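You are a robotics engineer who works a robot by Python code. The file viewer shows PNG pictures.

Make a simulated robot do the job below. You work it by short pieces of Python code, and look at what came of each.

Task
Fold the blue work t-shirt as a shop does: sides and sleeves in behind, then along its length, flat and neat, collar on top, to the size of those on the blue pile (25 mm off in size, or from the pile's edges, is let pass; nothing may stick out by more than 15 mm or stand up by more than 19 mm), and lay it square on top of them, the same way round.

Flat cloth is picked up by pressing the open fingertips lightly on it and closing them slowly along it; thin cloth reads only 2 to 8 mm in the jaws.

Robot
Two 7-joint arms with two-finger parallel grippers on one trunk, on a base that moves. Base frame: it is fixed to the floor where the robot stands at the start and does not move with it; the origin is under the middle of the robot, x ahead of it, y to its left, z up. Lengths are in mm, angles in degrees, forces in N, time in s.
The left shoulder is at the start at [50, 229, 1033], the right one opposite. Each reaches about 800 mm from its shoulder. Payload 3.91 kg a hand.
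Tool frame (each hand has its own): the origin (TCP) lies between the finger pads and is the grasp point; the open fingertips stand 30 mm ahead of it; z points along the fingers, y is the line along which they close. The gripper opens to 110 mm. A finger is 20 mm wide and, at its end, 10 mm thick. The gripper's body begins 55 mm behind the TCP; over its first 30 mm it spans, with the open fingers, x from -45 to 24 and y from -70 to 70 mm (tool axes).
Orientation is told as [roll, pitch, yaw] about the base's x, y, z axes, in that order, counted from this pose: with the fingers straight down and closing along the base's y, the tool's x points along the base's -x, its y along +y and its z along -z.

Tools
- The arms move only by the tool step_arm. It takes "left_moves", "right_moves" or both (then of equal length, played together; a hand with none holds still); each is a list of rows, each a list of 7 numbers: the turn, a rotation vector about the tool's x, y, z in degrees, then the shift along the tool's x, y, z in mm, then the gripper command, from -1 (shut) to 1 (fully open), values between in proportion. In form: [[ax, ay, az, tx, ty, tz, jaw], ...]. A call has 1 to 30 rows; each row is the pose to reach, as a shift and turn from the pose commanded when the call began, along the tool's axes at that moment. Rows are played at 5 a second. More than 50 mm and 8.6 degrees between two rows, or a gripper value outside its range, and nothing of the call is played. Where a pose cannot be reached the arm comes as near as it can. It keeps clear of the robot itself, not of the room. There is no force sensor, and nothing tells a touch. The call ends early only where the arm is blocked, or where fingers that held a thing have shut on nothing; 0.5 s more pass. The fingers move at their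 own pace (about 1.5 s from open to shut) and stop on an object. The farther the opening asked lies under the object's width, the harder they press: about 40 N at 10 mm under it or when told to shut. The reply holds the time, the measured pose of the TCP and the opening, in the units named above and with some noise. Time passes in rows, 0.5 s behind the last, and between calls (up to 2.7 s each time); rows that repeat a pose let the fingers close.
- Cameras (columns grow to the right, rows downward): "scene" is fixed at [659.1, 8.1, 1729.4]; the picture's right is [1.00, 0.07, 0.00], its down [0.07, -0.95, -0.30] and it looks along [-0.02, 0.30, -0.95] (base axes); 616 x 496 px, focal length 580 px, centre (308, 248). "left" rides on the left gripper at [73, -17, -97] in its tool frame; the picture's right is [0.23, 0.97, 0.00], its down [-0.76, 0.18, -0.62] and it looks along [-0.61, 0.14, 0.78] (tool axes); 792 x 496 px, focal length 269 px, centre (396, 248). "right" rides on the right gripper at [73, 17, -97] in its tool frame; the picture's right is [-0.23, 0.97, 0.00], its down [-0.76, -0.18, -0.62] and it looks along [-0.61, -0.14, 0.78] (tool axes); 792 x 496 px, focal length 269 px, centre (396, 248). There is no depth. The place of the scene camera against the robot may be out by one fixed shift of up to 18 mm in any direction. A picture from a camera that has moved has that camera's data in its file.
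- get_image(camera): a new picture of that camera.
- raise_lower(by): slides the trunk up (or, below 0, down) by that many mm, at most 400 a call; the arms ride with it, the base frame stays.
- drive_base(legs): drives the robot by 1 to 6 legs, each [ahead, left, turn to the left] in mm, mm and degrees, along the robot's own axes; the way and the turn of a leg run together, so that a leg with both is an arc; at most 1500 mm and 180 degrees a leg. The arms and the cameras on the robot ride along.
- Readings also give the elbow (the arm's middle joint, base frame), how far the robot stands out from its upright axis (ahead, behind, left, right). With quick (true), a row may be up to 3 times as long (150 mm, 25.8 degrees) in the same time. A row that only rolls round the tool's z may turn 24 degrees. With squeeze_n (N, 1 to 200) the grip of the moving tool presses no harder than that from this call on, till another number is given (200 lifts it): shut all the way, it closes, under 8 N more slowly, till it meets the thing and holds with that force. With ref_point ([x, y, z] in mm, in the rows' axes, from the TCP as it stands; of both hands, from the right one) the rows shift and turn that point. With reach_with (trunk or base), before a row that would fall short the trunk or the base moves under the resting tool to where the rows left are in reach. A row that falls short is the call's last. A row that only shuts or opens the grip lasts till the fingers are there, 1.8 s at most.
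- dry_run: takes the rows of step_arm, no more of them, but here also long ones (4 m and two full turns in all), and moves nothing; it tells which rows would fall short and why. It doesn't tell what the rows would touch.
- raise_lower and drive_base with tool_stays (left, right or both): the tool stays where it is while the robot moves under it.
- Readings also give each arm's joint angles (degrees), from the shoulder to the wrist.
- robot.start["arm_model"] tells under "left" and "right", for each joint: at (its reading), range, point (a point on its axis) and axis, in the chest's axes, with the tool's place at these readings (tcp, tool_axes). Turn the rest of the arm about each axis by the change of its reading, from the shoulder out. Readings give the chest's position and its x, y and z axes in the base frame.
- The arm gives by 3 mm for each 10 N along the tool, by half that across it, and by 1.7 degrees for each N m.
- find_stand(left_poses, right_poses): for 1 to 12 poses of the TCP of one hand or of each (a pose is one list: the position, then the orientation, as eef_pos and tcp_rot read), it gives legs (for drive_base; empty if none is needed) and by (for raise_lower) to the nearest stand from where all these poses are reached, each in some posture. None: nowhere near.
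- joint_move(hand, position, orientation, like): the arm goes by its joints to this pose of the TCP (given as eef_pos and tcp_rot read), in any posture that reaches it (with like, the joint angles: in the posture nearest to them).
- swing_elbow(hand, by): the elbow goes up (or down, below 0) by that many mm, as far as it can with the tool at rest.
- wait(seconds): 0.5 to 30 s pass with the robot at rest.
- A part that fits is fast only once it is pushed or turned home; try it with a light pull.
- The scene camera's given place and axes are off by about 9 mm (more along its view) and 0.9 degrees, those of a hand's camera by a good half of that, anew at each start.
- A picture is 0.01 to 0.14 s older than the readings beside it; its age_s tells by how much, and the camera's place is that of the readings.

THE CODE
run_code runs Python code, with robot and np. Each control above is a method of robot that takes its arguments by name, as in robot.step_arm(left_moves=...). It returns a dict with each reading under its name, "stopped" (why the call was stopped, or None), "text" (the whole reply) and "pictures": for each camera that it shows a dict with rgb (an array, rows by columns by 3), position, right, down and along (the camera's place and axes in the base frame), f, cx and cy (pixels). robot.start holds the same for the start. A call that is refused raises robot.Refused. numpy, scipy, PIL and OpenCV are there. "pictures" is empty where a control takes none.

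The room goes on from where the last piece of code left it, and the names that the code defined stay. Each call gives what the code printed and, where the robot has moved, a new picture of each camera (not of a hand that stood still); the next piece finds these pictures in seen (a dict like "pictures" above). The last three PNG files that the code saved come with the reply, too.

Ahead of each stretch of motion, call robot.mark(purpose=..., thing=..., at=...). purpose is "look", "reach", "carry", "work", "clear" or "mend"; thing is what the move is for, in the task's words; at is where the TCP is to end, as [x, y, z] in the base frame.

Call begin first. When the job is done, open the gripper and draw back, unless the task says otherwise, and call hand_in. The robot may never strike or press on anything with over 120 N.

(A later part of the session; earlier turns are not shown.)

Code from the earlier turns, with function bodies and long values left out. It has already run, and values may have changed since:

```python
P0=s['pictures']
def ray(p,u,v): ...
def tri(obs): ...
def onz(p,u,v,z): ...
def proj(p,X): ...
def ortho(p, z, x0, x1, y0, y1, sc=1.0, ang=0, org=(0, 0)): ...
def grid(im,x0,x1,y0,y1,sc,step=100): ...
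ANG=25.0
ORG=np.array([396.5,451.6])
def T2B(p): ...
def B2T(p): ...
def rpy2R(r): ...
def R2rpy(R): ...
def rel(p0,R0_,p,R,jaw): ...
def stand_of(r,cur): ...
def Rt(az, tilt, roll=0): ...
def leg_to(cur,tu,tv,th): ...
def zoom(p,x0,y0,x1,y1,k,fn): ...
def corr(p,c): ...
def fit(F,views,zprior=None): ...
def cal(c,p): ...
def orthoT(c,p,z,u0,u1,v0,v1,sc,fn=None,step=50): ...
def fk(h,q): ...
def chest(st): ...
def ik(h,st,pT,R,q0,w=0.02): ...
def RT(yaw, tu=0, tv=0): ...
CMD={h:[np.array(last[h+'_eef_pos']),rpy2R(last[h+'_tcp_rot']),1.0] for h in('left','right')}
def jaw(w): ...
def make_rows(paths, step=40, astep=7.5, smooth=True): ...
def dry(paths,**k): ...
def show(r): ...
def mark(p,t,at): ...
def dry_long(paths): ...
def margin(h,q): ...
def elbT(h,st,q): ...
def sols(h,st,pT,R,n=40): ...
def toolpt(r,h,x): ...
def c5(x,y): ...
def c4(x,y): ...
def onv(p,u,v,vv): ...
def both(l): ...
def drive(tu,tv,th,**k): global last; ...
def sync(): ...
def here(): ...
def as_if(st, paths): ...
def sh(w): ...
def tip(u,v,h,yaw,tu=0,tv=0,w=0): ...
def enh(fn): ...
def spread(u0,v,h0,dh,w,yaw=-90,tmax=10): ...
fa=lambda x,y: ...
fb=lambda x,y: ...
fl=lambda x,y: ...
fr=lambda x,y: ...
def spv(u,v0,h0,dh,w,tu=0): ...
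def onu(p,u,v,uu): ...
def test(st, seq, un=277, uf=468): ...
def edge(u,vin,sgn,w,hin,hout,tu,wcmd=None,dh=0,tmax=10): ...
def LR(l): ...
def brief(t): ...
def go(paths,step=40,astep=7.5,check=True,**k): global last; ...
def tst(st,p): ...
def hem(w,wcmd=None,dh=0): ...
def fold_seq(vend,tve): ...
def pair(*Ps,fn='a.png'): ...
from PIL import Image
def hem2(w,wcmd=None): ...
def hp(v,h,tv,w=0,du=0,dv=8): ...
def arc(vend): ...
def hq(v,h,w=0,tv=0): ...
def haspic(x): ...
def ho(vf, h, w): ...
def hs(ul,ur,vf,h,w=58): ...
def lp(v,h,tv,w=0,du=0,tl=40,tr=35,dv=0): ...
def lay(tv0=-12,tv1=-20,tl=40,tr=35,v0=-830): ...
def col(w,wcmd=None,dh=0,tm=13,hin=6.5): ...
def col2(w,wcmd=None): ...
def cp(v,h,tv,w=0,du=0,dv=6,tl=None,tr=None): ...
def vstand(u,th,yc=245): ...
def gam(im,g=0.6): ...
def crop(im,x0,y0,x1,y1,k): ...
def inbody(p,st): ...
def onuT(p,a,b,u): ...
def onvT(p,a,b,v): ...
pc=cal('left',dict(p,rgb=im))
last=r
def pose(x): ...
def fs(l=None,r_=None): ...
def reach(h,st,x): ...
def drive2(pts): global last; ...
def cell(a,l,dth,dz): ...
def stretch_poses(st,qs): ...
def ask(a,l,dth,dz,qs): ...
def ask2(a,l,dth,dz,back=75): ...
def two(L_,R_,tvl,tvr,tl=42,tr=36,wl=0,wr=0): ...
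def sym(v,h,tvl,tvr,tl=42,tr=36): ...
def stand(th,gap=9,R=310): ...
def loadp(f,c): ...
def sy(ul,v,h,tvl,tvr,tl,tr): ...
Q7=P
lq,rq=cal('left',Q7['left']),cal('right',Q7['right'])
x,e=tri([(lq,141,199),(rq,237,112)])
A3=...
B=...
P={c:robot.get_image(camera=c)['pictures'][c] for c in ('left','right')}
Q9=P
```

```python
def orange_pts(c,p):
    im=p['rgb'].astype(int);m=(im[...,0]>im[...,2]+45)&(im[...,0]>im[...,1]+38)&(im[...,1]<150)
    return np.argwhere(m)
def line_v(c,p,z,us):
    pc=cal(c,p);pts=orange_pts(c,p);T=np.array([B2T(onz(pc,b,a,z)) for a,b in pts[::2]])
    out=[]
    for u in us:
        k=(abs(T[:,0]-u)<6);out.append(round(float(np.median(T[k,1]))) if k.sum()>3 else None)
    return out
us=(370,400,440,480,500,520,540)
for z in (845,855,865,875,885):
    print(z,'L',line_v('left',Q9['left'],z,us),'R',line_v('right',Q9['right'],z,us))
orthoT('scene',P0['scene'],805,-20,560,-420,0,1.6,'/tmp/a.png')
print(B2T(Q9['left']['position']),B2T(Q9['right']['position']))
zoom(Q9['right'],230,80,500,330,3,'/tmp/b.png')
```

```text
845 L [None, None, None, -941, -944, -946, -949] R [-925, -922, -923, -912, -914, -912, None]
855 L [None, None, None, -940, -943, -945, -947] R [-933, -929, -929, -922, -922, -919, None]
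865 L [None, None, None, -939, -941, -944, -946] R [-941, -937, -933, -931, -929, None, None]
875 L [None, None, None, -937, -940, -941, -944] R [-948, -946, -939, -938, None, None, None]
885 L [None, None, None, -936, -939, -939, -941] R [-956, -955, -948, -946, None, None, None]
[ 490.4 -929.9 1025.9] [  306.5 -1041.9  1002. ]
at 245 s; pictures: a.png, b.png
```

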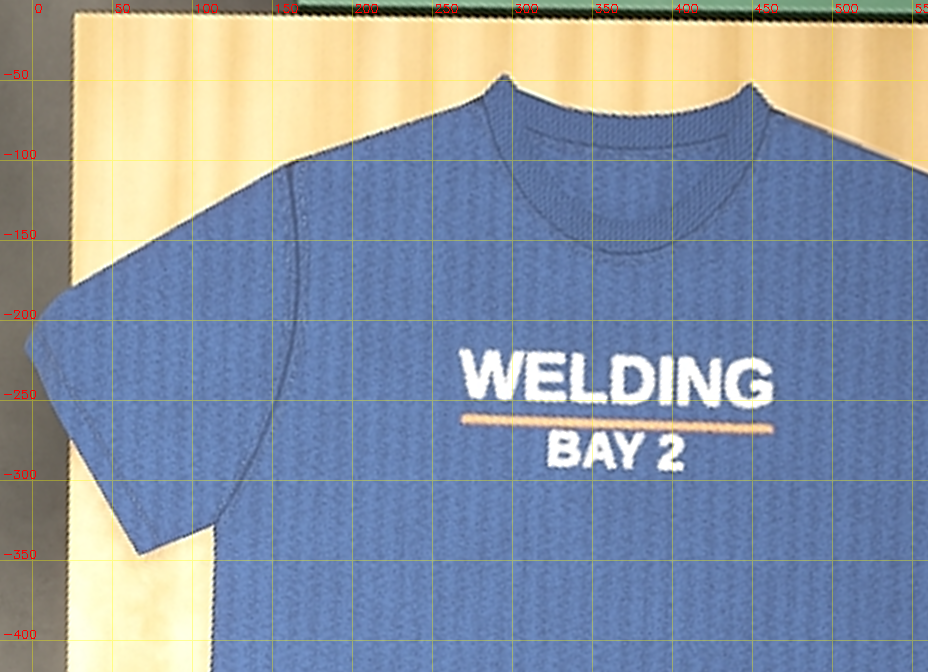

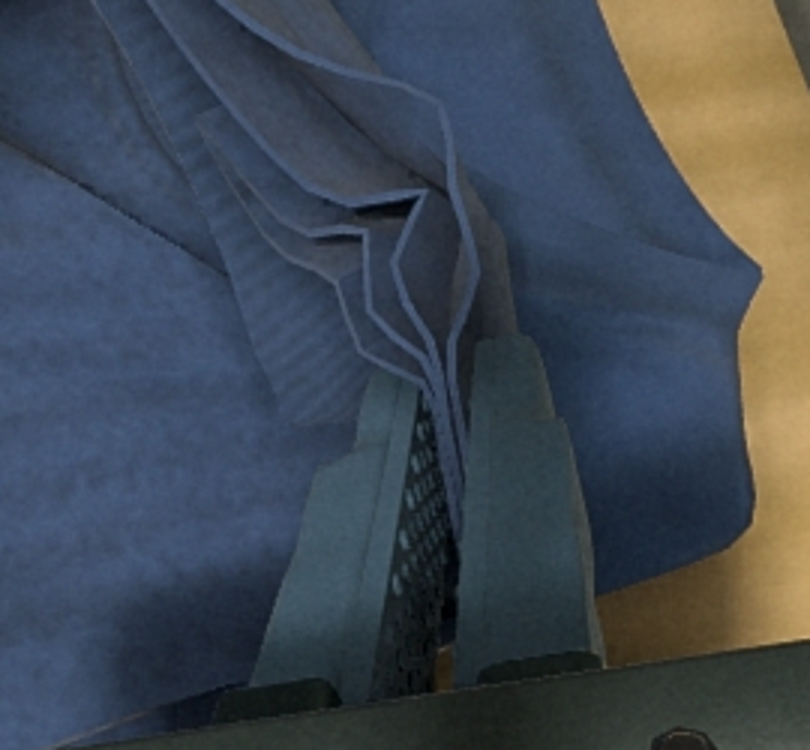

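```python
for u,v,h,tr,tv in ((345,-1092,64,47,-24),(340,-1102,64,48,-26),(332,-1115,65,48,-27),(326,-1125,66,48,-28),(322,-1135,68,49,-30)):
    print(u,v,tst(None,{'right':[tip(u,v,h,-180,tr,tv,20)]})[:100])
Lh=(B2T(CMD['left'][0]),CMD['left'][1],0)
for Rp in ((60,-930,290,30,-15),(0,-930,300,20,-15),(-40,-900,320,15,-15),(0,-980,300,20,-25)):
    x=tip(*Rp[:3],-180,Rp[3],Rp[4],20)
    print(Rp,tst(None,{'right':[x]})[:80])
    for st in ((-186,-508,-60,1036),(-182,-515,-72,1036),(-174,-528,-84,1036)):
        print('    ',st,tst(st,{'left':[Lh],'right':[x]})[:140])
```

```text
345 -1092 every row is in reach
340 -1102 every row is in reach
332 -1115 every row is in reach
326 -1125 every row is in reach
322 -1135 every row is in reach
(60, -930, 290, 30, -15) every row is in reach
     (-186, -508, -60, 1036) every row is in reach
     (-182, -515, -72, 1036) every row is in reach
     (-174, -528, -84, 1036) every row is in reach
(0, -930, 300, 20, -15) every row is in reach
     (-186, -508, -60, 1036) every row is in reach
     (-182, -515, -72, 1036) every row is in reach
     (-174, -528, -84, 1036) every row is in reach
(-40, -900, 320, 15, -15) every row is in reach
     (-186, -508, -60, 1036) every row is in reach
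     (-182, -515, -72, 1036) every row is in reach
     (-174, -528, -84, 1036) every row is in reach
(0, -980, 300, 20, -25) every row is in reach
     (-186, -508, -60, 1036) every row is in reach
     (-182, -515, -72, 1036) every row is in reach
     (-174, -528, -84, 1036) every row is in reach
at 254 s; pictures: scene
```

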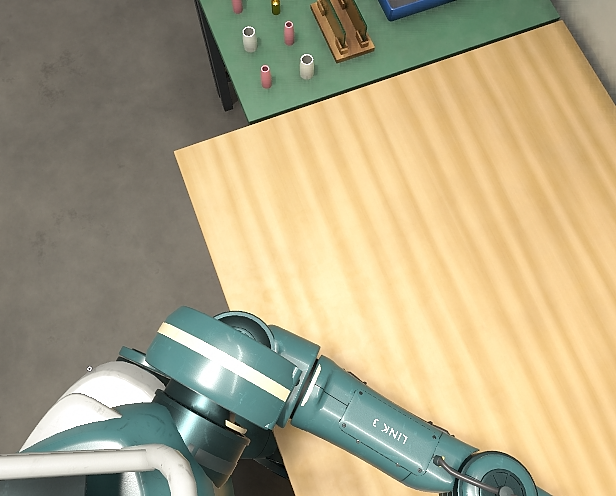

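```python
pR=[tip(346,-1087,63,-180,46,-23,20),tip(344,-1095,64,-180,47,-24,36),tip(338,-1108,64.5,-180,48,-26,36),tip(331,-1122,65,-180,48.5,-28,36),tip(324,-1136,66,-180,49,-30,36),tip(318,-1141,72,-180,49,-31,36),tip(305,-1130,105,-180,47,-28,36),tip(290,-1085,160,-180,42,-20,36)]
t=tst(None,{'right':pR});print(t)
if 'every' in t:
    mark('clear','blue work t-shirt: let go of the near corner and brush it flat',pR[-1][0])
    r=go({'right':pR[:5]},step=9)
    Q10=r['pictures']
    r=go({'right':pR[5:]},step=25)
    P={c:robot.get_image(camera=c)['pictures'][c] for c in ('left','right')}
    Q11=P
    orthoT('right',P['right'],852,260,620,-1200,-740,2,'/tmp/b.png')
    if 'right' in Q10: zoom(Q10['right'],200,60,520,330,3,'/tmp/a.png')
```

```text
every row is in reach
left T [  501.5 -1012.    934.9] err [-0.   0.4  0.3] rot [45.3, 42.9, -136.5] w 5.0 q [88.2, 3.6, -81.2, 18.7, 44.8, -41.2, -98.7] elb [ 226.8 -650.4 1029.9]
right T [  302.2 -1121.5   886.2] err [-0.3  1.3  0.9] rot [39.3, 45.9, -137.5] w 36.4 q [87.8, 1.7, -98.4, 35.9, -111.1, 29.5, 0.5] elb [-115.5 -937.5 1022. ]
t 260.0 stopped None base [-180.8 -521.8  -25.3] chest [-181.  -521.3 1036.4] [850.0, 300.0, 300.0, 300.0]
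left T [  501.7 -1012.    934.8] err [0.2 0.4 0.2] rot [45.3, 42.9, -136.6] w 5.0 q [88.2, 3.6, -81.2, 18.7, 44.8, -41.2, -98.7] elb [ 227.3 -649.6 1029.9]
right T [  270.5 -1074.9   983.4] err [ 0.1  0.7 -0.4] rot [24.7, 41.0, -145.6] w 36.2 q [99.4, 8.9, -92.7, 51.6, -99.4, 50.9, -1.5] elb [-148.5 -958.8 1086.1]
t 262.7 stopped None base [-180.8 -521.8  -25.3] chest [-180.9 -521.4 1036.4] [850.0, 300.0, 300.0, 320.0]
at 264 s; pictures: scene, right, b.png
```

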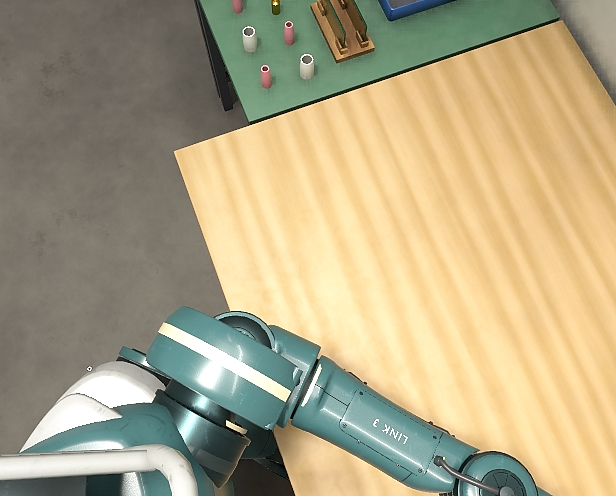

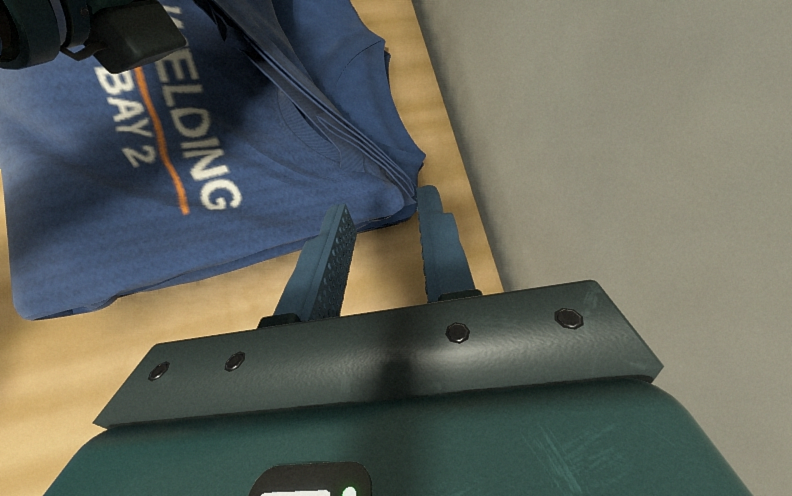

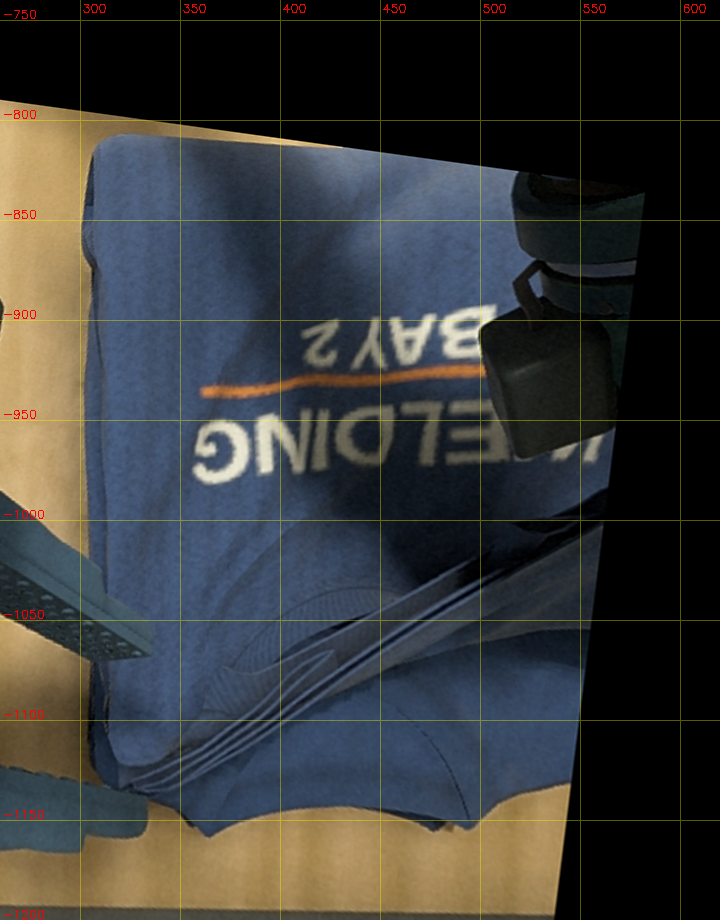

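```python
Lh=(B2T(CMD['left'][0]),CMD['left'][1],0)
xr=tip(80,-950,290,-180,42,-15,36)
print(tst(None,{'right':[tip(200,-1020,240,-180,42,-17,36),xr]}))
for st in ((-187,-508,-60,1036),(-183,-515,-72,1036),(-176,-526,-84,1036)):
    print('    ',st,tst(st,{'left':[Lh],'right':[xr]})[:140])
for th in (76,80,84):
    st=stand(th,gap=12,R=312)
    print(np.round(st),tst(st,{'left':[Lh,tip(541,-1081,60,-180,38,-24),tip(548,-1158,64,-180,38,-26,36),tip(500,-1090,90,-180,30,-22,36),tip(372,-1075,70,-180,20,-20,36),tip(372,-1165,66,-180,20,-24,36)],'right':[xr]*6})[:200])
```

```text
every row is in reach
     (-187, -508, -60, 1036) every row is in reach
     (-183, -515, -72, 1036) every row is in reach
     (-176, -526, -84, 1036) every row is in reach
[-177. -519.  -76. 1036.] left: row 3, 4, 6 (row 3: the arm is stretched; short by 65.0 mm and 2.0 degrees
[-173. -522.  -80. 1036.] left: row 3, 4 (row 3: the arm is stretched; short by 42.0 mm and 1.0 degrees
[-169. -526.  -84. 1036.] left: row 3 (row 3: the arm is stretched; short by 19.0 mm and 0.0 degrees
at 264 s; pictures: scene
```

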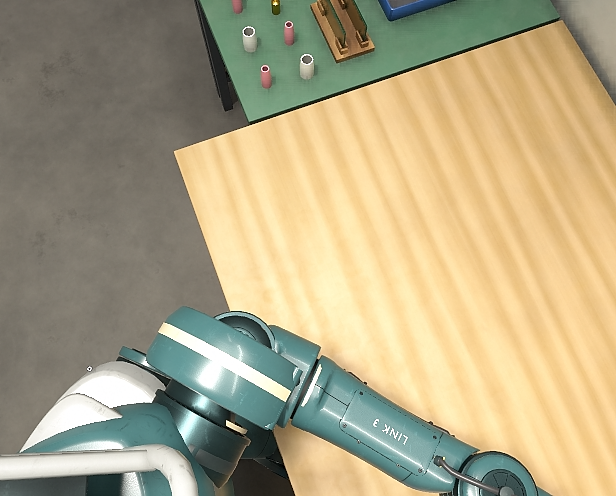

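```python
for Rp in ((-30,-940,300,42,-20),(-60,-950,300,35,-25)):
    xr=tip(*Rp[:3],-180,Rp[3],Rp[4],36)
    print(Rp,tst(None,{'right':[tip(180,-1030,240,-180,42,-19,36),xr]}))
    for st in ((-187,-508,-62,1036),(-184,-513,-78,1036)):
        print('    ',st,tst(st,{'left':[Lh],'right':[xr]})[:140])
    for st in ((-180,-518,-90,1036),(-180,-518,-95,1036)):
        print('    ',st,tst(st,{'left':[Lh,tip(541,-1081,60,-180,40,-26),tip(548,-1156,64,-180,42,-32,36),tip(500,-1090,90,-180,30,-22,36),tip(372,-1075,70,-180,20,-20,36),tip(372,-1165,66,-180,20,-26,36)],'right':[xr]*6})[:200])
    q=np.array(last['right_joint angles'])
    for st in (here(),(-187,-508,-62,1036),(-184,-513,-78,1036),(-180,-518,-92,1036)):
        q,e=ik('right',st,xr[0],xr[1],q);print('       ',q.round(0),round(e,1),elbT('right',st,q).round(0))
```

```text
(-30, -940, 300, 42, -20) every row is in reach
     (-187, -508, -62, 1036) every row is in reach
     (-184, -513, -78, 1036) every row is in reach
     (-180, -518, -90, 1036) every row is in reach
     (-180, -518, -95, 1036) every row is in reach
        [124.  59. -78. 126. -85.  80.  23.] 0.0 [-429. -981. 1138.]
        [119.  45. -79. 115. -87.  72.  16.] 0.0 [-450. -935. 1153.]
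        [116.  26. -78. 104. -86.  66.   8.] 0.0 [-461. -885. 1165.]
        [114.  11. -76.  93. -83.  62.  -1.] 0.0 [-459. -838. 1166.]
(-60, -950, 300, 35, -25) every row is in reach
     (-187, -508, -62, 1036) every row is in reach
     (-184, -513, -78, 1036) every row is in reach
     (-180, -518, -90, 1036) every row is in reach
     (-180, -518, -95, 1036) every row is in reach
        [127.  59. -79. 126. -84.  88.  21.] 0.0 [-434. -976. 1146.]
        [122.  45. -80. 116. -87.  80.  14.] 0.0 [-457. -928. 1163.]
        [119.  28. -79. 105. -86.  72.   7.] 0.0 [-469. -877. 1176.]
        [117.  13. -77.  95. -84.  68.  -2.] 0.0 [-469. -830. 1179.]
at 264 s; pictures: scene
```

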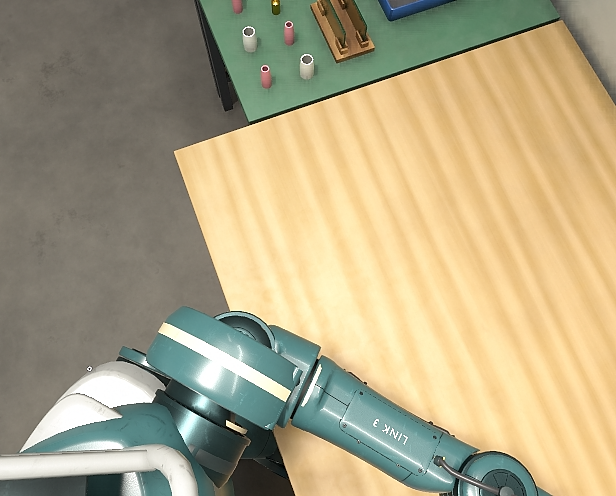

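```python
for nm,a,b in (('panel front foot',115,323),('panel back foot',152,326),('panel front top',101,368),('grey far',62,340),('grey foot',82,320)):
    print(nm,onuT(pc,a,b,-400),onuT(pc,a,b,-450),onvT(pc,a,b,-1210))
for Rp in ((100,-950,300,42,-15),(60,-930,300,42,-15),(60,-1000,300,45,-22),(20,-1020,330,42,-30),(40,-980,380,48,-28)):
    xr=tip(*Rp[:3],-180,Rp[3],Rp[4],36)
    print(Rp,tst(None,{'right':[tip(200,-1040,240,-180,42,-19,36),xr]})[:60],'|',tst((-180,-518,-90,1036),{'right':[xr]})[:90])
    q=np.array(last['right_joint angles']);o=[]
    for st in (here(),(-187,-508,-62,1036),(-184,-513,-76,1036),(-180,-518,-90,1036)):
        q,e=ik('right',st,xr[0],xr[1],q);o.append(elbT('right',st,q).round(0).tolist())
    print('      ',o)
```

```text
panel front foot [ -400. -1033.   977.] [ -450. -1107.   980.] [ -520. -1210.   984.]
panel back foot [ -400. -1205.   978.] [ -450. -1292.   981.] [ -403. -1210.   978.]
panel front top [ -400. -1058.  1104.] [ -450. -1134.  1116.] [ -500. -1210.  1129.]
grey far [-400. -894. 1025.] [-450. -958. 1031.] [ -649. -1210.  1057.]
grey foot [-400. -921.  975.] [-450. -986.  978.] [ -621. -1210.   987.]
(100, -950, 300, 42, -15) every row is in reach | right: row 1 (row 1: the arm would meet the other arm; short by 215.0 mm and 22.0 degrees
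       [[-316.0, -989.0, 1166.0], [-329.0, -938.0, 1169.0], [-332.0, -891.0, 1169.0], [-324.0, -838.0, 1164.0]]
(60, -930, 300, 42, -15) every row is in reach | every row is in reach
       [[-348.0, -988.0, 1164.0], [-366.0, -940.0, 1170.0], [-373.0, -895.0, 1173.0], [-370.0, -846.0, 1170.0]]
(60, -1000, 300, 45, -22) every row is in reach | right: row 1 (row 1: the arm would meet the other arm; short by 148.0 mm and 16.0 degrees
       [[-366.0, -995.0, 1144.0], [-377.0, -947.0, 1153.0], [-378.0, -903.0, 1156.0], [-368.0, -853.0, 1152.0]]
(20, -1020, 330, 42, -30) every row is in reach | every row is in reach
       [[-389.0, -987.0, 1152.0], [-401.0, -940.0, 1165.0], [-404.0, -896.0, 1173.0], [-395.0, -847.0, 1171.0]]
(40, -980, 380, 48, -28) every row is in reach | every row is in reach
       [[-370.0, -980.0, 1175.0], [-388.0, -931.0, 1185.0], [-394.0, -886.0, 1192.0], [-389.0, -837.0, 1190.0]]
at 264 s; pictures: scene
```

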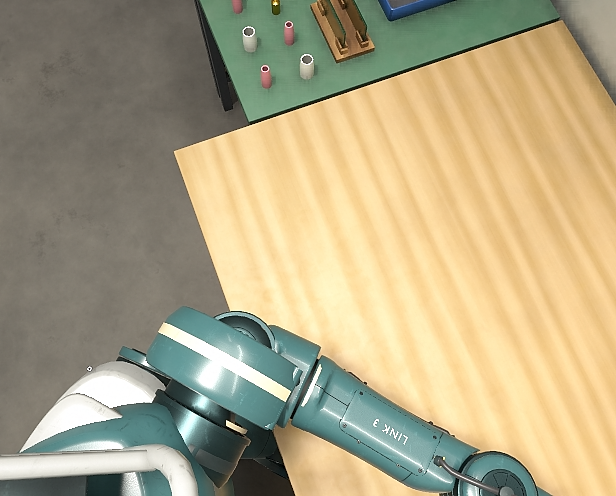

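```python
for Rp in ((140,-900,220,20,0),(160,-920,220,22,-3),(130,-920,200,15,0)):
    xr=tip(*Rp[:3],-180,Rp[3],Rp[4],36)
    print(Rp,tst(None,{'right':[tip(230,-1010,205,-180,32,-10,36),xr]})[:100])
    q=np.array(last['right_joint angles'])
    for x in (tip(230,-1010,205,-180,32,-10,36),xr): q,e=ik('right',here(),x[0],x[1],q)
    o=[]
    for st in (here(),(-187,-508,-62,1036),(-184,-513,-76,1036),(-180,-518,-92,1036)):
        c,Rc=chest(st);o.append((elbT('right',st,q).round(0).tolist(),B2T(c+Rc@fk('right',q)[0]).round(0).tolist()))
    print('   ',q.round(0),round(e,1),o)
```

```text
(140, -900, 220, 20, 0) every row is in reach
    [113.  20. -86.  85. -75.  84.  18.] 0.0 [([-218.0, -972.0, 1156.0], [130.0, -900.0, 1051.0]), ([-314.0, -942.0, 1155.0], [40.0, -942.0, 1051.0]), ([-412.0, -903.0, 1155.0], [-68.0, -989.0, 1051.0]), ([-507.0, -830.0, 1155.0], [-200.0, -1007.0, 1051.0])]
(160, -920, 220, 22, -3) every row is in reach
    [113.  18. -87.  81. -78.  82.  15.] 0.0 [([-208.0, -969.0, 1154.0], [149.0, -918.0, 1051.0]), ([-304.0, -940.0, 1154.0], [55.0, -964.0, 1051.0]), ([-402.0, -904.0, 1154.0], [-59.0, -1014.0, 1051.0]), ([-498.0, -834.0, 1154.0], [-198.0, -1034.0, 1051.0])]
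(130, -920, 200, 15, 0) every row is in reach
    [112.  20. -88.  82. -74.  87.  14.] 0.0 [([-215.0, -974.0, 1149.0], [122.0, -920.0, 1032.0]), ([-312.0, -944.0, 1148.0], [29.0, -960.0, 1032.0]), ([-411.0, -906.0, 1148.0], [-84.0, -1004.0, 1032.0]), ([-507.0, -833.0, 1148.0], [-219.0, -1017.0, 1032.0])]
at 264 s; pictures: scene
```

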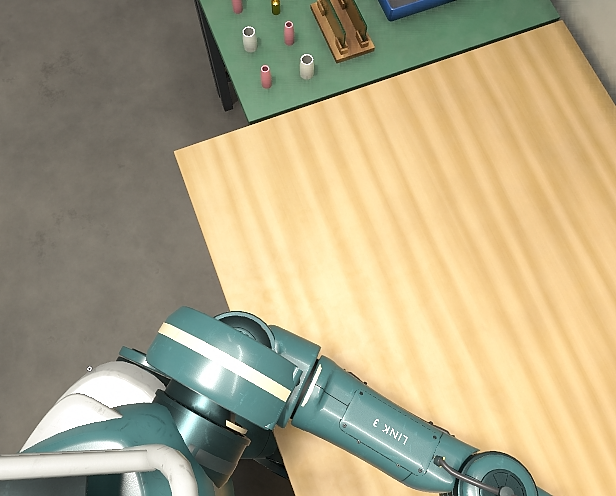

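```python
for Rp in ((175,-870,260,20,4),(165,-885,245,20,2),(150,-900,230,20,0)):
    xr=tip(*Rp[:3],-180,Rp[3],Rp[4],36)
    pth={'right':[tip(240,-1000,215,-180,32,-10,36),xr]}
    rows,_=make_rows(pth,40,7.5)
    t=robot.dry_run(right_moves=rows['right'])['text'];print(Rp,brief(t)[:100])
    if 'every row' in t: break
mark('clear','right hand, out of the way of the turn',xr[0])
r=go(pth,step=40)
q=np.array(last['right_joint angles'])
for st in (here(),(-187,-508,-62,1036),(-184,-513,-76,1036),(-180,-518,-92,1036)):
    c,Rc=chest(st);print(elbT('right',st,q).round(0),B2T(c+Rc@fk('right',q)[0]).round(0))
```

```text
(175, -870, 260, 20, 4) every row is in reach
left T [  501.7 -1012.    934.7] err [0.2 0.4 0.1] rot [45.3, 42.9, -136.6] w 5.0 q [88.3, 3.6, -81.2, 18.7, 44.8, -41.2, -98.8] elb [ 227.3 -649.6 1029.9]
right T [ 164.7 -871.1 1091.4] err [-0.1  0.9  0.1] rot [-3.9, 19.8, -155.9] w 36.2 q [115.1, 11.2, -82.6, 72.7, -71.3, 88.2, 16.6] elb [-175.7 -946.  1168.9]
t 265.9 stopped None base [-180.8 -521.8  -25.3] chest [-180.7 -521.4 1035.8] [850.0, 300.0, 300.0, 340.0]
[-179. -946. 1169.] [ 162. -874. 1091.]
[-271. -924. 1169.] [  77. -923. 1091.]
[-366. -896. 1169.] [ -28. -979. 1091.]
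[-461. -836. 1169.] [ -158. -1009.  1091.]
at 266 s; pictures: scene, right
```

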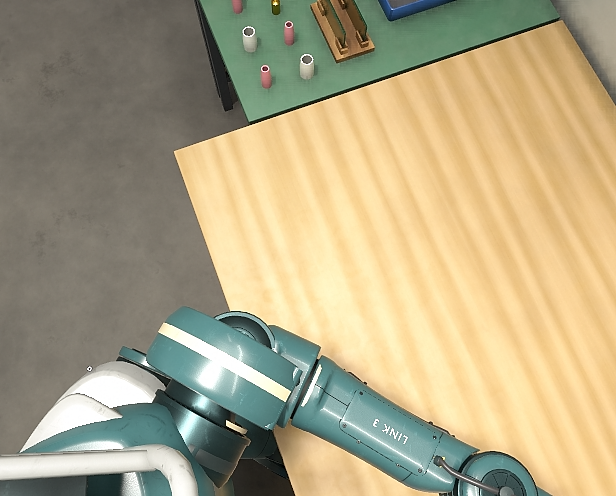

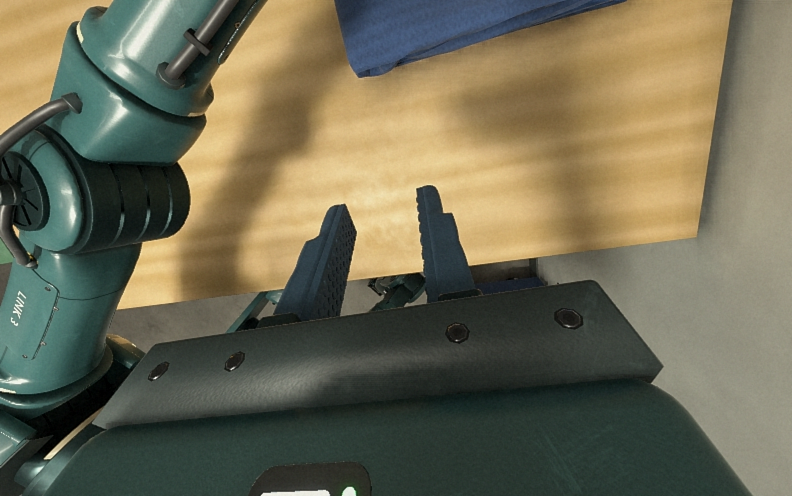

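```python
def drive3(pts,**k):
    global last
    cur=list(last['robot x, y, heading']);legs=[]
    for u,v,th in pts:
        legs.append(leg_to(cur,u,v,th));g=T2B([u,v,0]);cur=[g[0],g[1],th+ANG]
    r=robot.drive_base(legs=legs,**k);last=r;sync()
    print(np.round(legs,1),r['stopped']);show(r);return r
mark('carry','blue work t-shirt: far corner onto the blue pile',B2T(CMD['left'][0]))
r=drive3([(-189,-507,-62),(-183,-515,-91)],tool_stays='left');print(here())
Q12={c:robot.get_image(camera=c)['pictures'][c] for c in ('left','right')}
```

```text
[[-16.9   1.4 -11.7]
 [  9.3   4.  -29. ]] None
left T [  497.4 -1017.5   934.5] err [0. 0. 0.] rot [45.1, 43.1, -136.9] w 5.0 q [84.3, 85.5, -84.4, 85.1, 36.6, -58.7, -74.1] elb [ 351.2 -617.7 1033. ]
right T [ -153.4 -1005.7  1091. ] err [0. 0. 0.] rot [-3.9, 19.8, 163.0] w 36.2 q [115.0, 11.2, -82.6, 72.5, -71.3, 88.2, 16.3] elb [-458.2 -837.2 1169.1]
t 273.4 stopped None base [-180.6 -512.7  -66.5] chest [-183.2 -514.6 1035.8] [560.0, 300.0, 720.0, 330.0]
(np.float64(-183.2355904809086), np.float64(-514.5727532440022), -91.5, np.float64(1035.8))
at 274 s; pictures: scene, right, left
```

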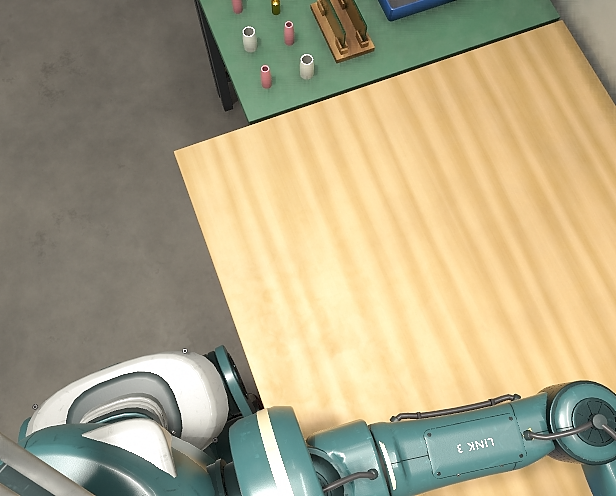

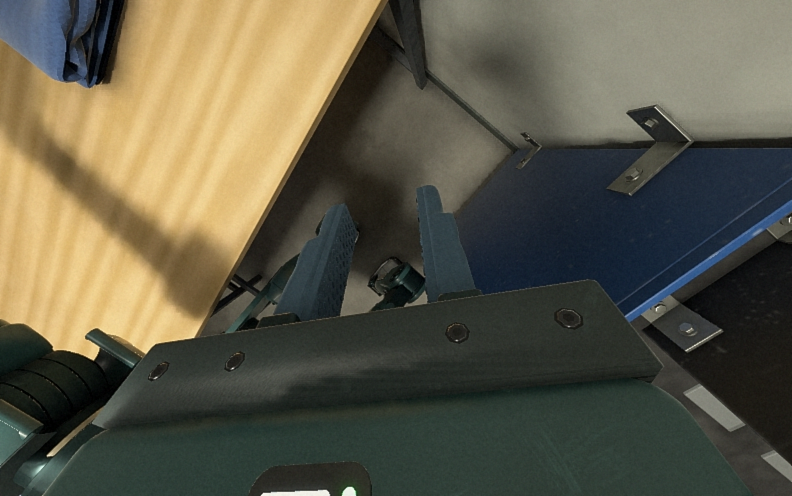

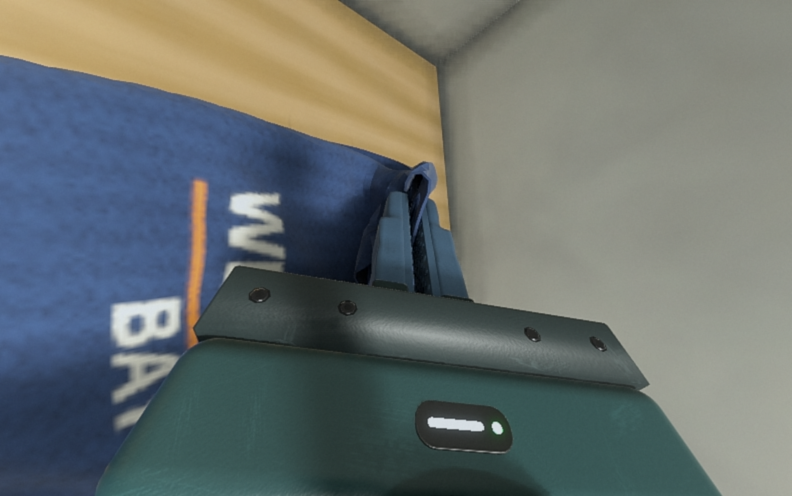

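```python
pL=[tip(529,-1052,98,-180,44,-31),tip(538,-1071,78,-180,41,-26),tip(544,-1083,64,-180,39,-22)]
mark('carry','blue work t-shirt: far corner onto the blue pile',pL[-1][0])
r=go({'left':pL},step=12)
Q13={c:robot.get_image(camera=c)['pictures'][c] for c in ('left',)}
orthoT('left',Q13['left'],856,260,620,-1200,-740,2,'/tmp/a.png')
```

```text
left T [  525.2 -1072.9   890. ] err [-0.4 -0.3  1.5] rot [26.3, 37.7, -145.7] w 5.2 q [84.8, 65.2, -83.2, 49.8, 51.6, -60.7, -94.8] elb [ 315.1 -721.3 1024.9]
right T [ -153.9 -1005.5  1091.1] err [-0.5  0.2  0.1] rot [-3.9, 19.8, 163.0] w 36.2 q [115.0, 11.2, -82.6, 72.5, -71.3, 88.2, 16.3] elb [-458.2 -837.2 1169.1]
t 276.1 stopped None base [-180.6 -512.7  -66.5] chest [-183.6 -514.3 1035.8] [580.0, 300.0, 740.0, 340.0]
at 277 s; pictures: scene, left, a.png
```

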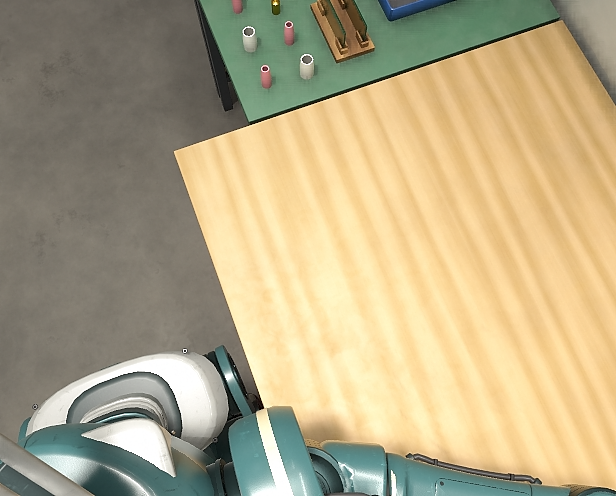

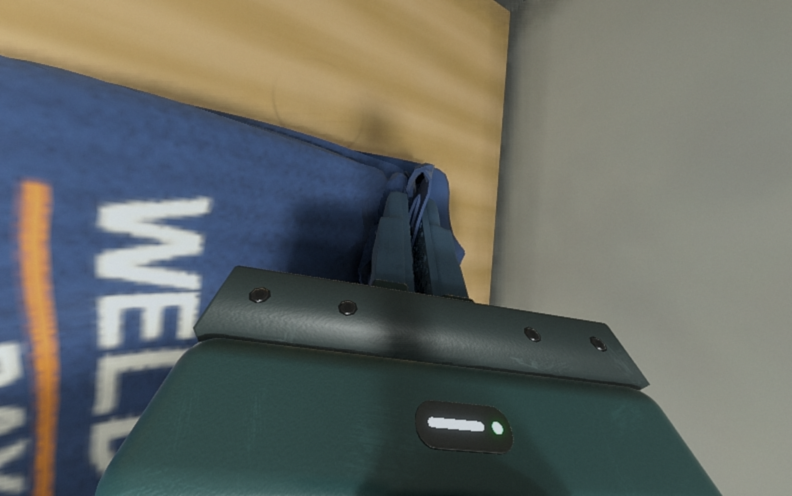

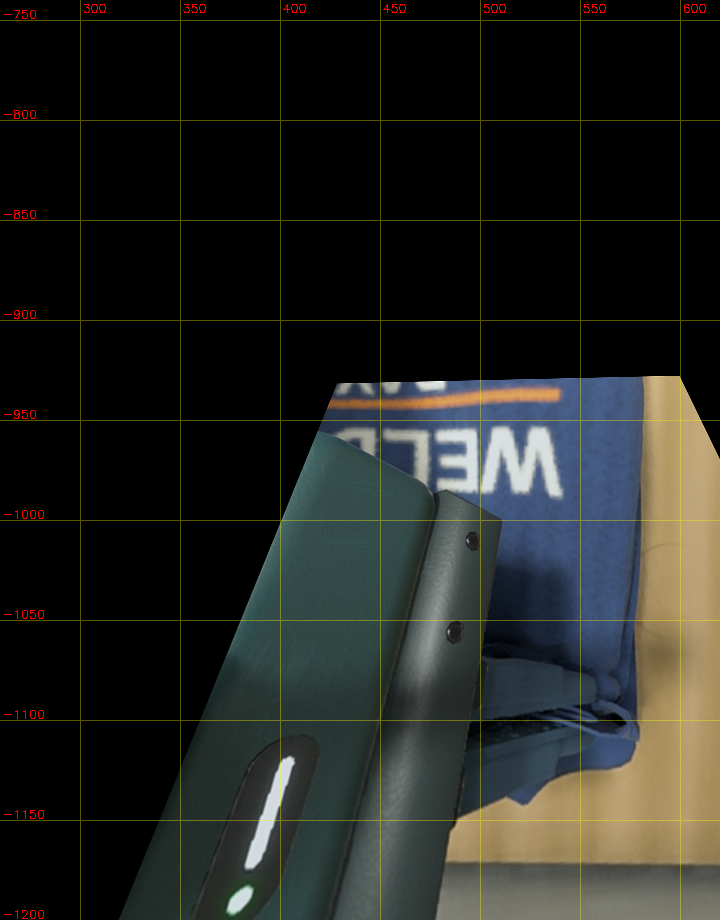

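```python
pL=[tip(543,-1090,67,-180,38,-22,22),tip(542,-1099,68,-180,38,-23,40),tip(542,-1118,68,-180,39,-25,40),tip(543,-1138,68,-180,40,-28,40),tip(544,-1155,69,-180,41,-30,40)]
pU=[tip(538,-1155,90,-180,41,-30,40),tip(505,-1120,150,-180,40,-24,40),tip(455,-1080,190,-180,40,-18,40)]
t=tst(None,{'left':pL+pU});print(t)
if 'every' in t:
    mark('clear','blue work t-shirt: let go of the far corner and brush it flat',pL[-1][0])
    r=go({'left':pL},step=10)
    Q14={'left':robot.get_image(camera='left')['pictures']['left']}
    r=go({'left':pU},step=28)
    Q15={'left':robot.get_image(camera='left')['pictures']['left']}
    orthoT('left',Q15['left'],858,260,620,-1200,-740,2,'/tmp/a.png')
    Image.fromarray(Q14['left']['rgb']).save('/tmp/b.png')
```

```text
every row is in reach
left T [  525.  -1141.7   891.7] err [-0.3 -0.5  0.5] rot [36.0, 38.5, -142.1] w 40.2 q [84.7, 48.6, -79.9, 22.4, 52.6, -46.1, -102.8] elb [ 260.3 -791.8 1019.1]
right T [ -153.5 -1005.7  1091. ] err [-0.1 -0.   0. ] rot [-3.9, 19.8, 163.0] w 36.2 q [115.1, 11.2, -82.6, 72.5, -71.3, 88.2, 16.3] elb [-458.2 -837.2 1169.1]
t 279.2 stopped None base [-180.6 -512.7  -66.5] chest [-183.4 -514.6 1035.8] [660.0, 300.0, 750.0, 340.0]
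left T [  436.1 -1071.4  1015.5] err [0.  0.1 0.7] rot [21.6, 39.1, -147.4] w 40.2 q [100.7, 63.0, -83.4, 64.7, 47.4, -87.6, -92.9] elb [ 309.6 -728.5 1066.8]
right T [ -153.4 -1005.7  1090.9] err [ 0.   0.  -0.1] rot [-3.9, 19.8, 163.0] w 36.2 q [115.0, 11.2, -82.6, 72.5, -71.3, 88.2, 16.3] elb [-458.2 -837.2 1169.1]
t 281.3 stopped None base [-180.6 -512.7  -66.5] chest [-183.3 -514.5 1036. ] [590.0, 300.0, 660.0, 340.0]
at 281 s; pictures: scene, left, a.png, b.png
```

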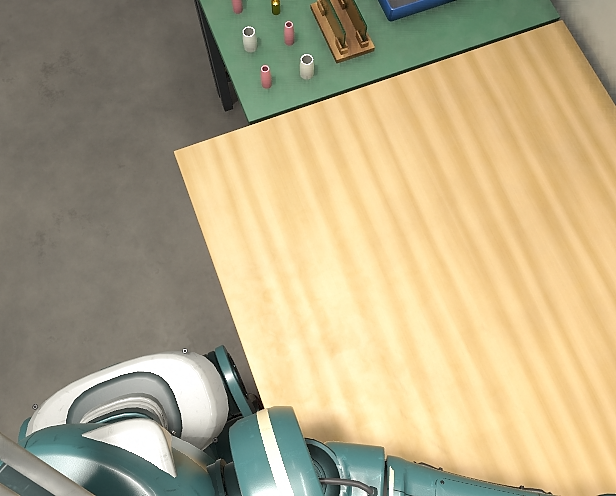

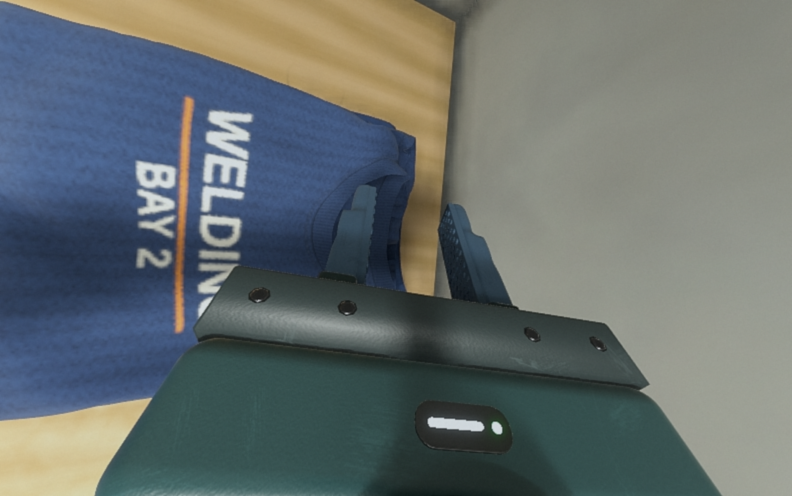

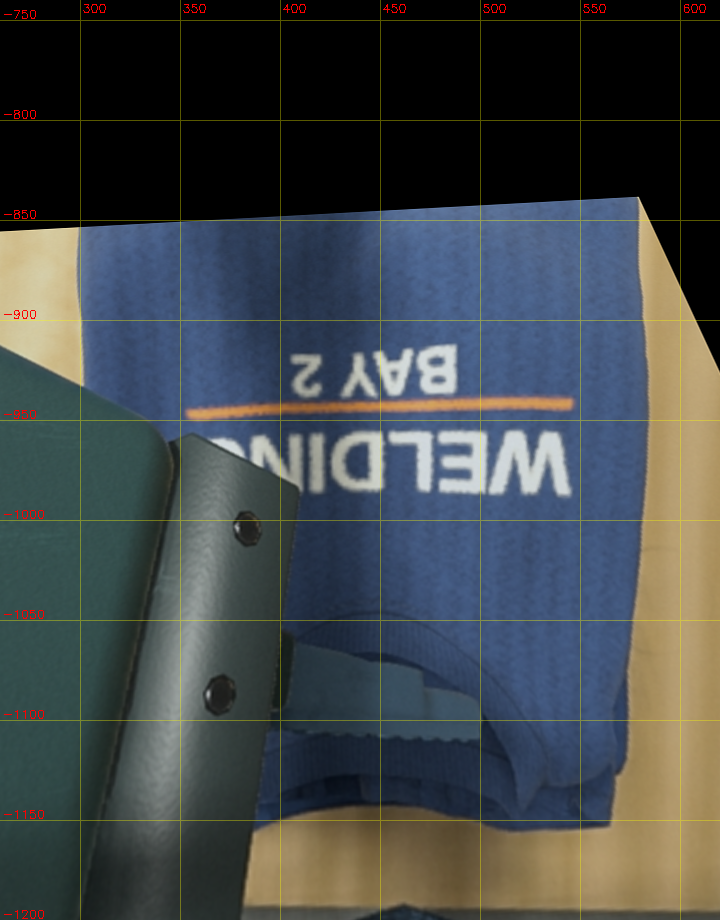

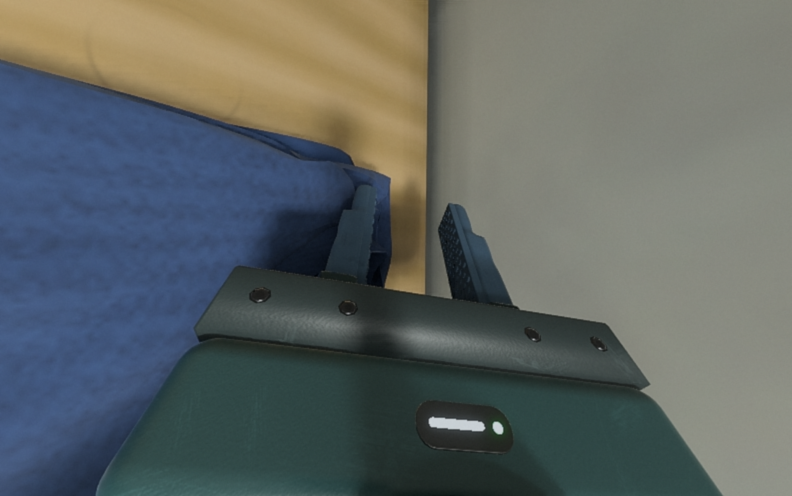

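```python
xl=tip(290,-1005,300,-180,48,-8,58)
print(tst(None,{'left':[xl]}))
mark('clear','blue work t-shirt: draw back and look it over',xl[0])
r=go({'left':[xl]},step=35)
Q16={c:robot.get_image(camera=c)['pictures'][c] for c in ('left','right')}
orthoT('left',Q16['left'],858,260,620,-1200,-760,2.2,'/tmp/a.png')
Image.fromarray(crop(Q16['right']['rgb'],0,0,200,130,5)).save('/tmp/b.png')
Image.fromarray(crop(Q15['left']['rgb'],290,90,460,310,5)).save('/tmp/c.png')
```

```text
every row is in reach
left T [  268.1 -1000.9  1123.3] err [0.3 0.4 0.3] rot [10.4, 47.7, -150.5] w 58.2 q [136.5, 51.1, -117.8, 87.4, 67.8, -115.2, -73.6] elb [ 272.3 -723.4 1181. ]
right T [ -153.3 -1005.6  1090.8] err [ 0.1  0.  -0.2] rot [-3.9, 19.8, 163.0] w 36.2 q [115.0, 11.2, -82.6, 72.6, -71.3, 88.2, 16.4] elb [-458.2 -837.2 1169.1]
t 283.2 stopped None base [-180.6 -512.7  -66.5] chest [-183.2 -514.6 1036.3] [560.0, 300.0, 530.0, 330.0]
at 283 s; pictures: scene, left, a.png, b.png, c.png
```

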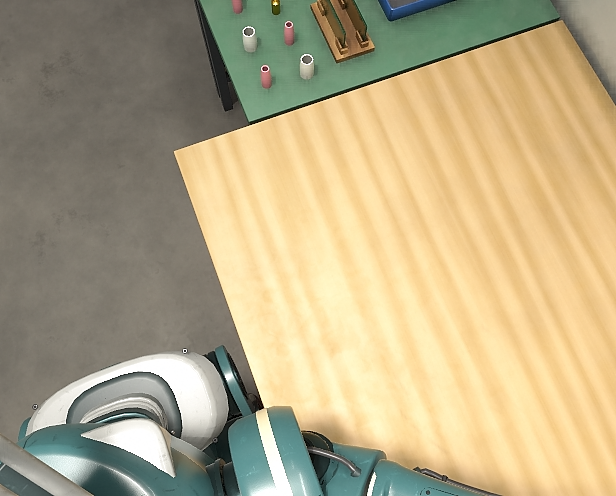

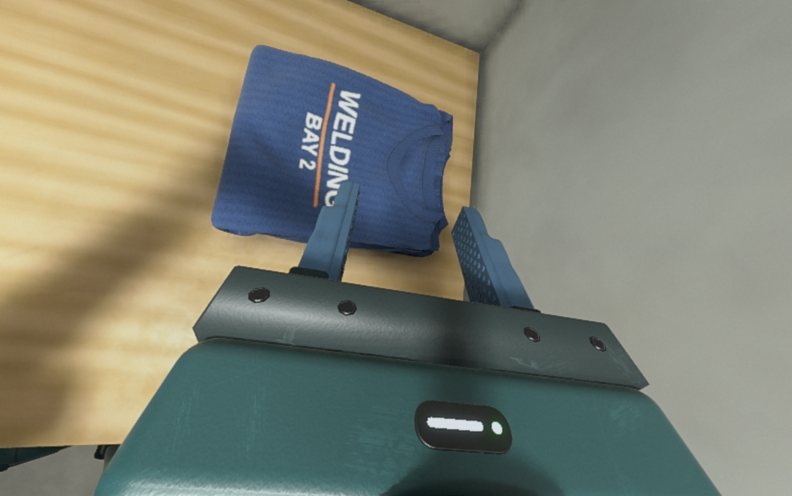

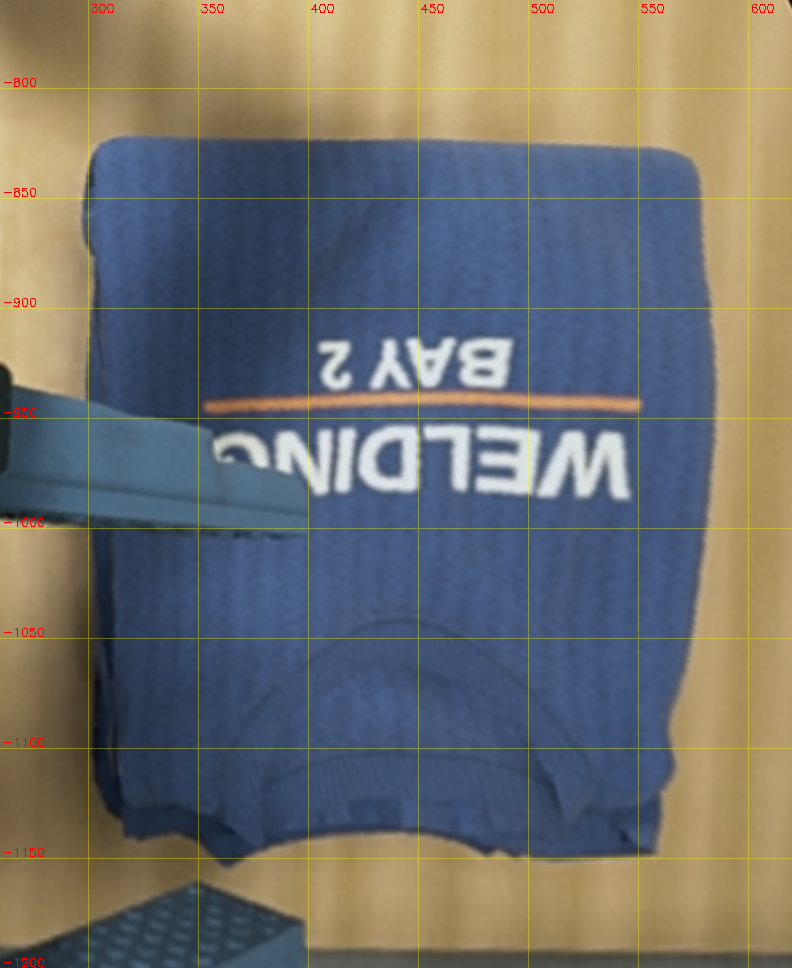

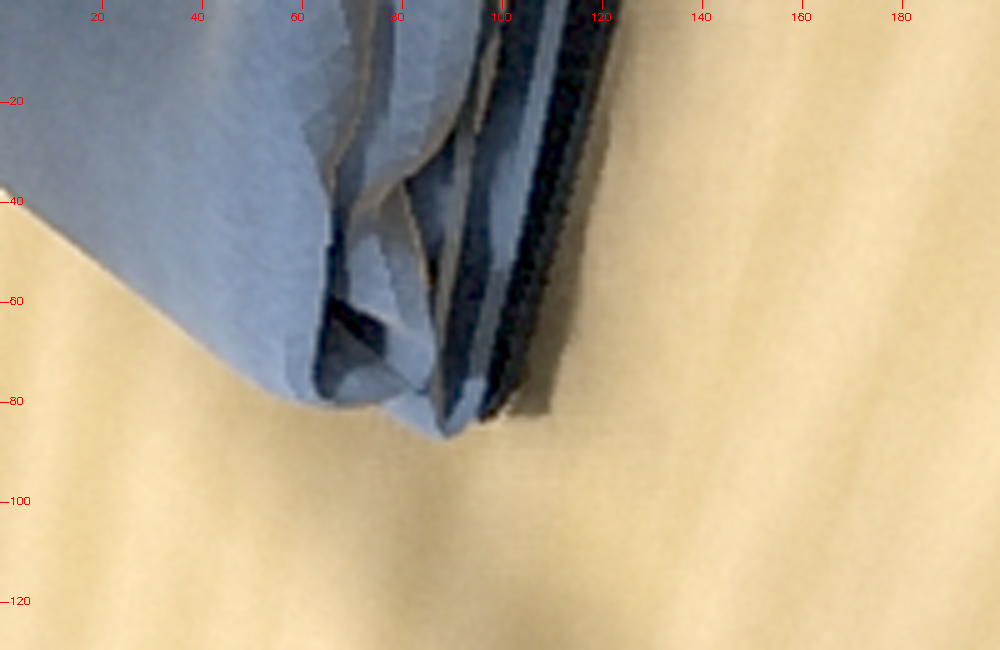

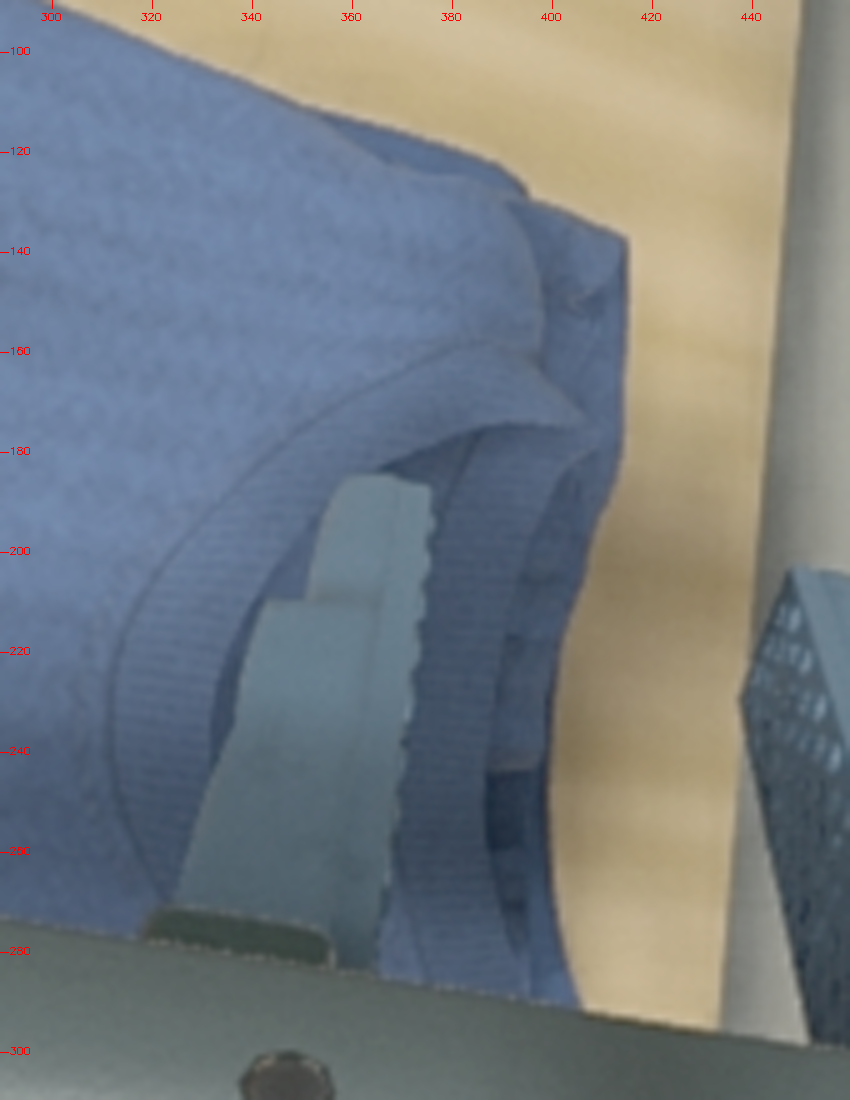

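```python
Image.fromarray(crop(Q16['left']['rgb'],200,30,470,270,5)).save('/tmp/a.png')
Image.fromarray(crop(Q15['left']['rgb'],110,70,430,350,4)).save('/tmp/b.png')
from scipy import ndimage as ndi
def stereo(pa,ca,pb,cb,zs,win=21,box=(280,610,-1170,-800),sc_=1.0):
    best=[]
    def hp_(im):
        g=im.astype(np.float32).mean(2);return g-ndi.gaussian_filter(g,5)
    for z in zs:
        A_=hp_(ortho(cal(ca,pa),z,*box,sc_,ANG,ORG));B_=hp_(ortho(cal(cb,pb),z,*box,sc_,ANG,ORG))
        A_=ndi.gaussian_filter(A_,0.8);B_=ndi.gaussian_filter(B_,0.8)
        f=lambda x: ndi.uniform_filter(x,win)
        best.append(f(A_*B_)/np.sqrt(f(A_*A_)*f(B_*B_)+1e-3))
    S=np.array(best);return np.array(zs)[S.argmax(0)],S.max(0)
Z,C=stereo(Q15['left'],'left',Q16['left'],'left',np.arange(826,902,1.5),win=31)
print('u:   ',list(range(320,580,25)))
for v in range(-860,-1150,-20):
    i=-800-v
    print(v,[f"{Z[i,u-280]:.0f}" if C[i,u-280]>0.45 else '  -' for u in range(320,580,25)])
```

```text
u:    [320, 345, 370, 395, 420, 445, 470, 495, 520, 545, 570]
-860 ['826', '  -', '  -', '  -', '  -', '  -', '838', '  -', '834', '830', '856']
-880 ['854', '  -', '870', '870', '860', '864', '871', '872', '871', '868', '859']
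-900 ['854', '889', '  -', '852', '850', '853', '859', '872', '874', '871', '862']
-920 ['854', '884', '836', '856', '854', '853', '858', '865', '872', '872', '862']
-940 ['  -', '  -', '848', '856', '854', '853', '853', '860', '865', '870', '862']
-960 ['  -', '  -', '856', '859', '854', '854', '852', '856', '862', '864', '860']
-980 ['  -', '  -', '832', '859', '854', '854', '850', '850', '860', '860', '858']
-1000 ['  -', '  -', '  -', '  -', '848', '847', '848', '842', '858', '859', '858']
-1020 ['  -', '  -', '  -', '  -', '  -', '848', '878', '852', '852', '852', '854']
-1040 ['  -', '  -', '  -', '  -', '  -', '  -', '877', '850', '850', '850', '852']
-1060 ['  -', '  -', '  -', '  -', '  -', '877', '  -', '850', '848', '852', '848']
-1080 ['  -', '  -', '  -', '  -', '  -', '  -', '  -', '  -', '850', '852', '832']
-1100 ['  -', '  -', '900', '  -', '  -', '  -', '  -', '  -', '853', '852', '832']
-1120 ['  -', '  -', '  -', '  -', '865', '  -', '  -', '  -', '853', '  -', '901']
-1140 ['  -', '  -', '  -', '  -', '  -', '  -', '856', '847', '  -', '  -', '901']
at 283 s; pictures: a.png, b.png
```

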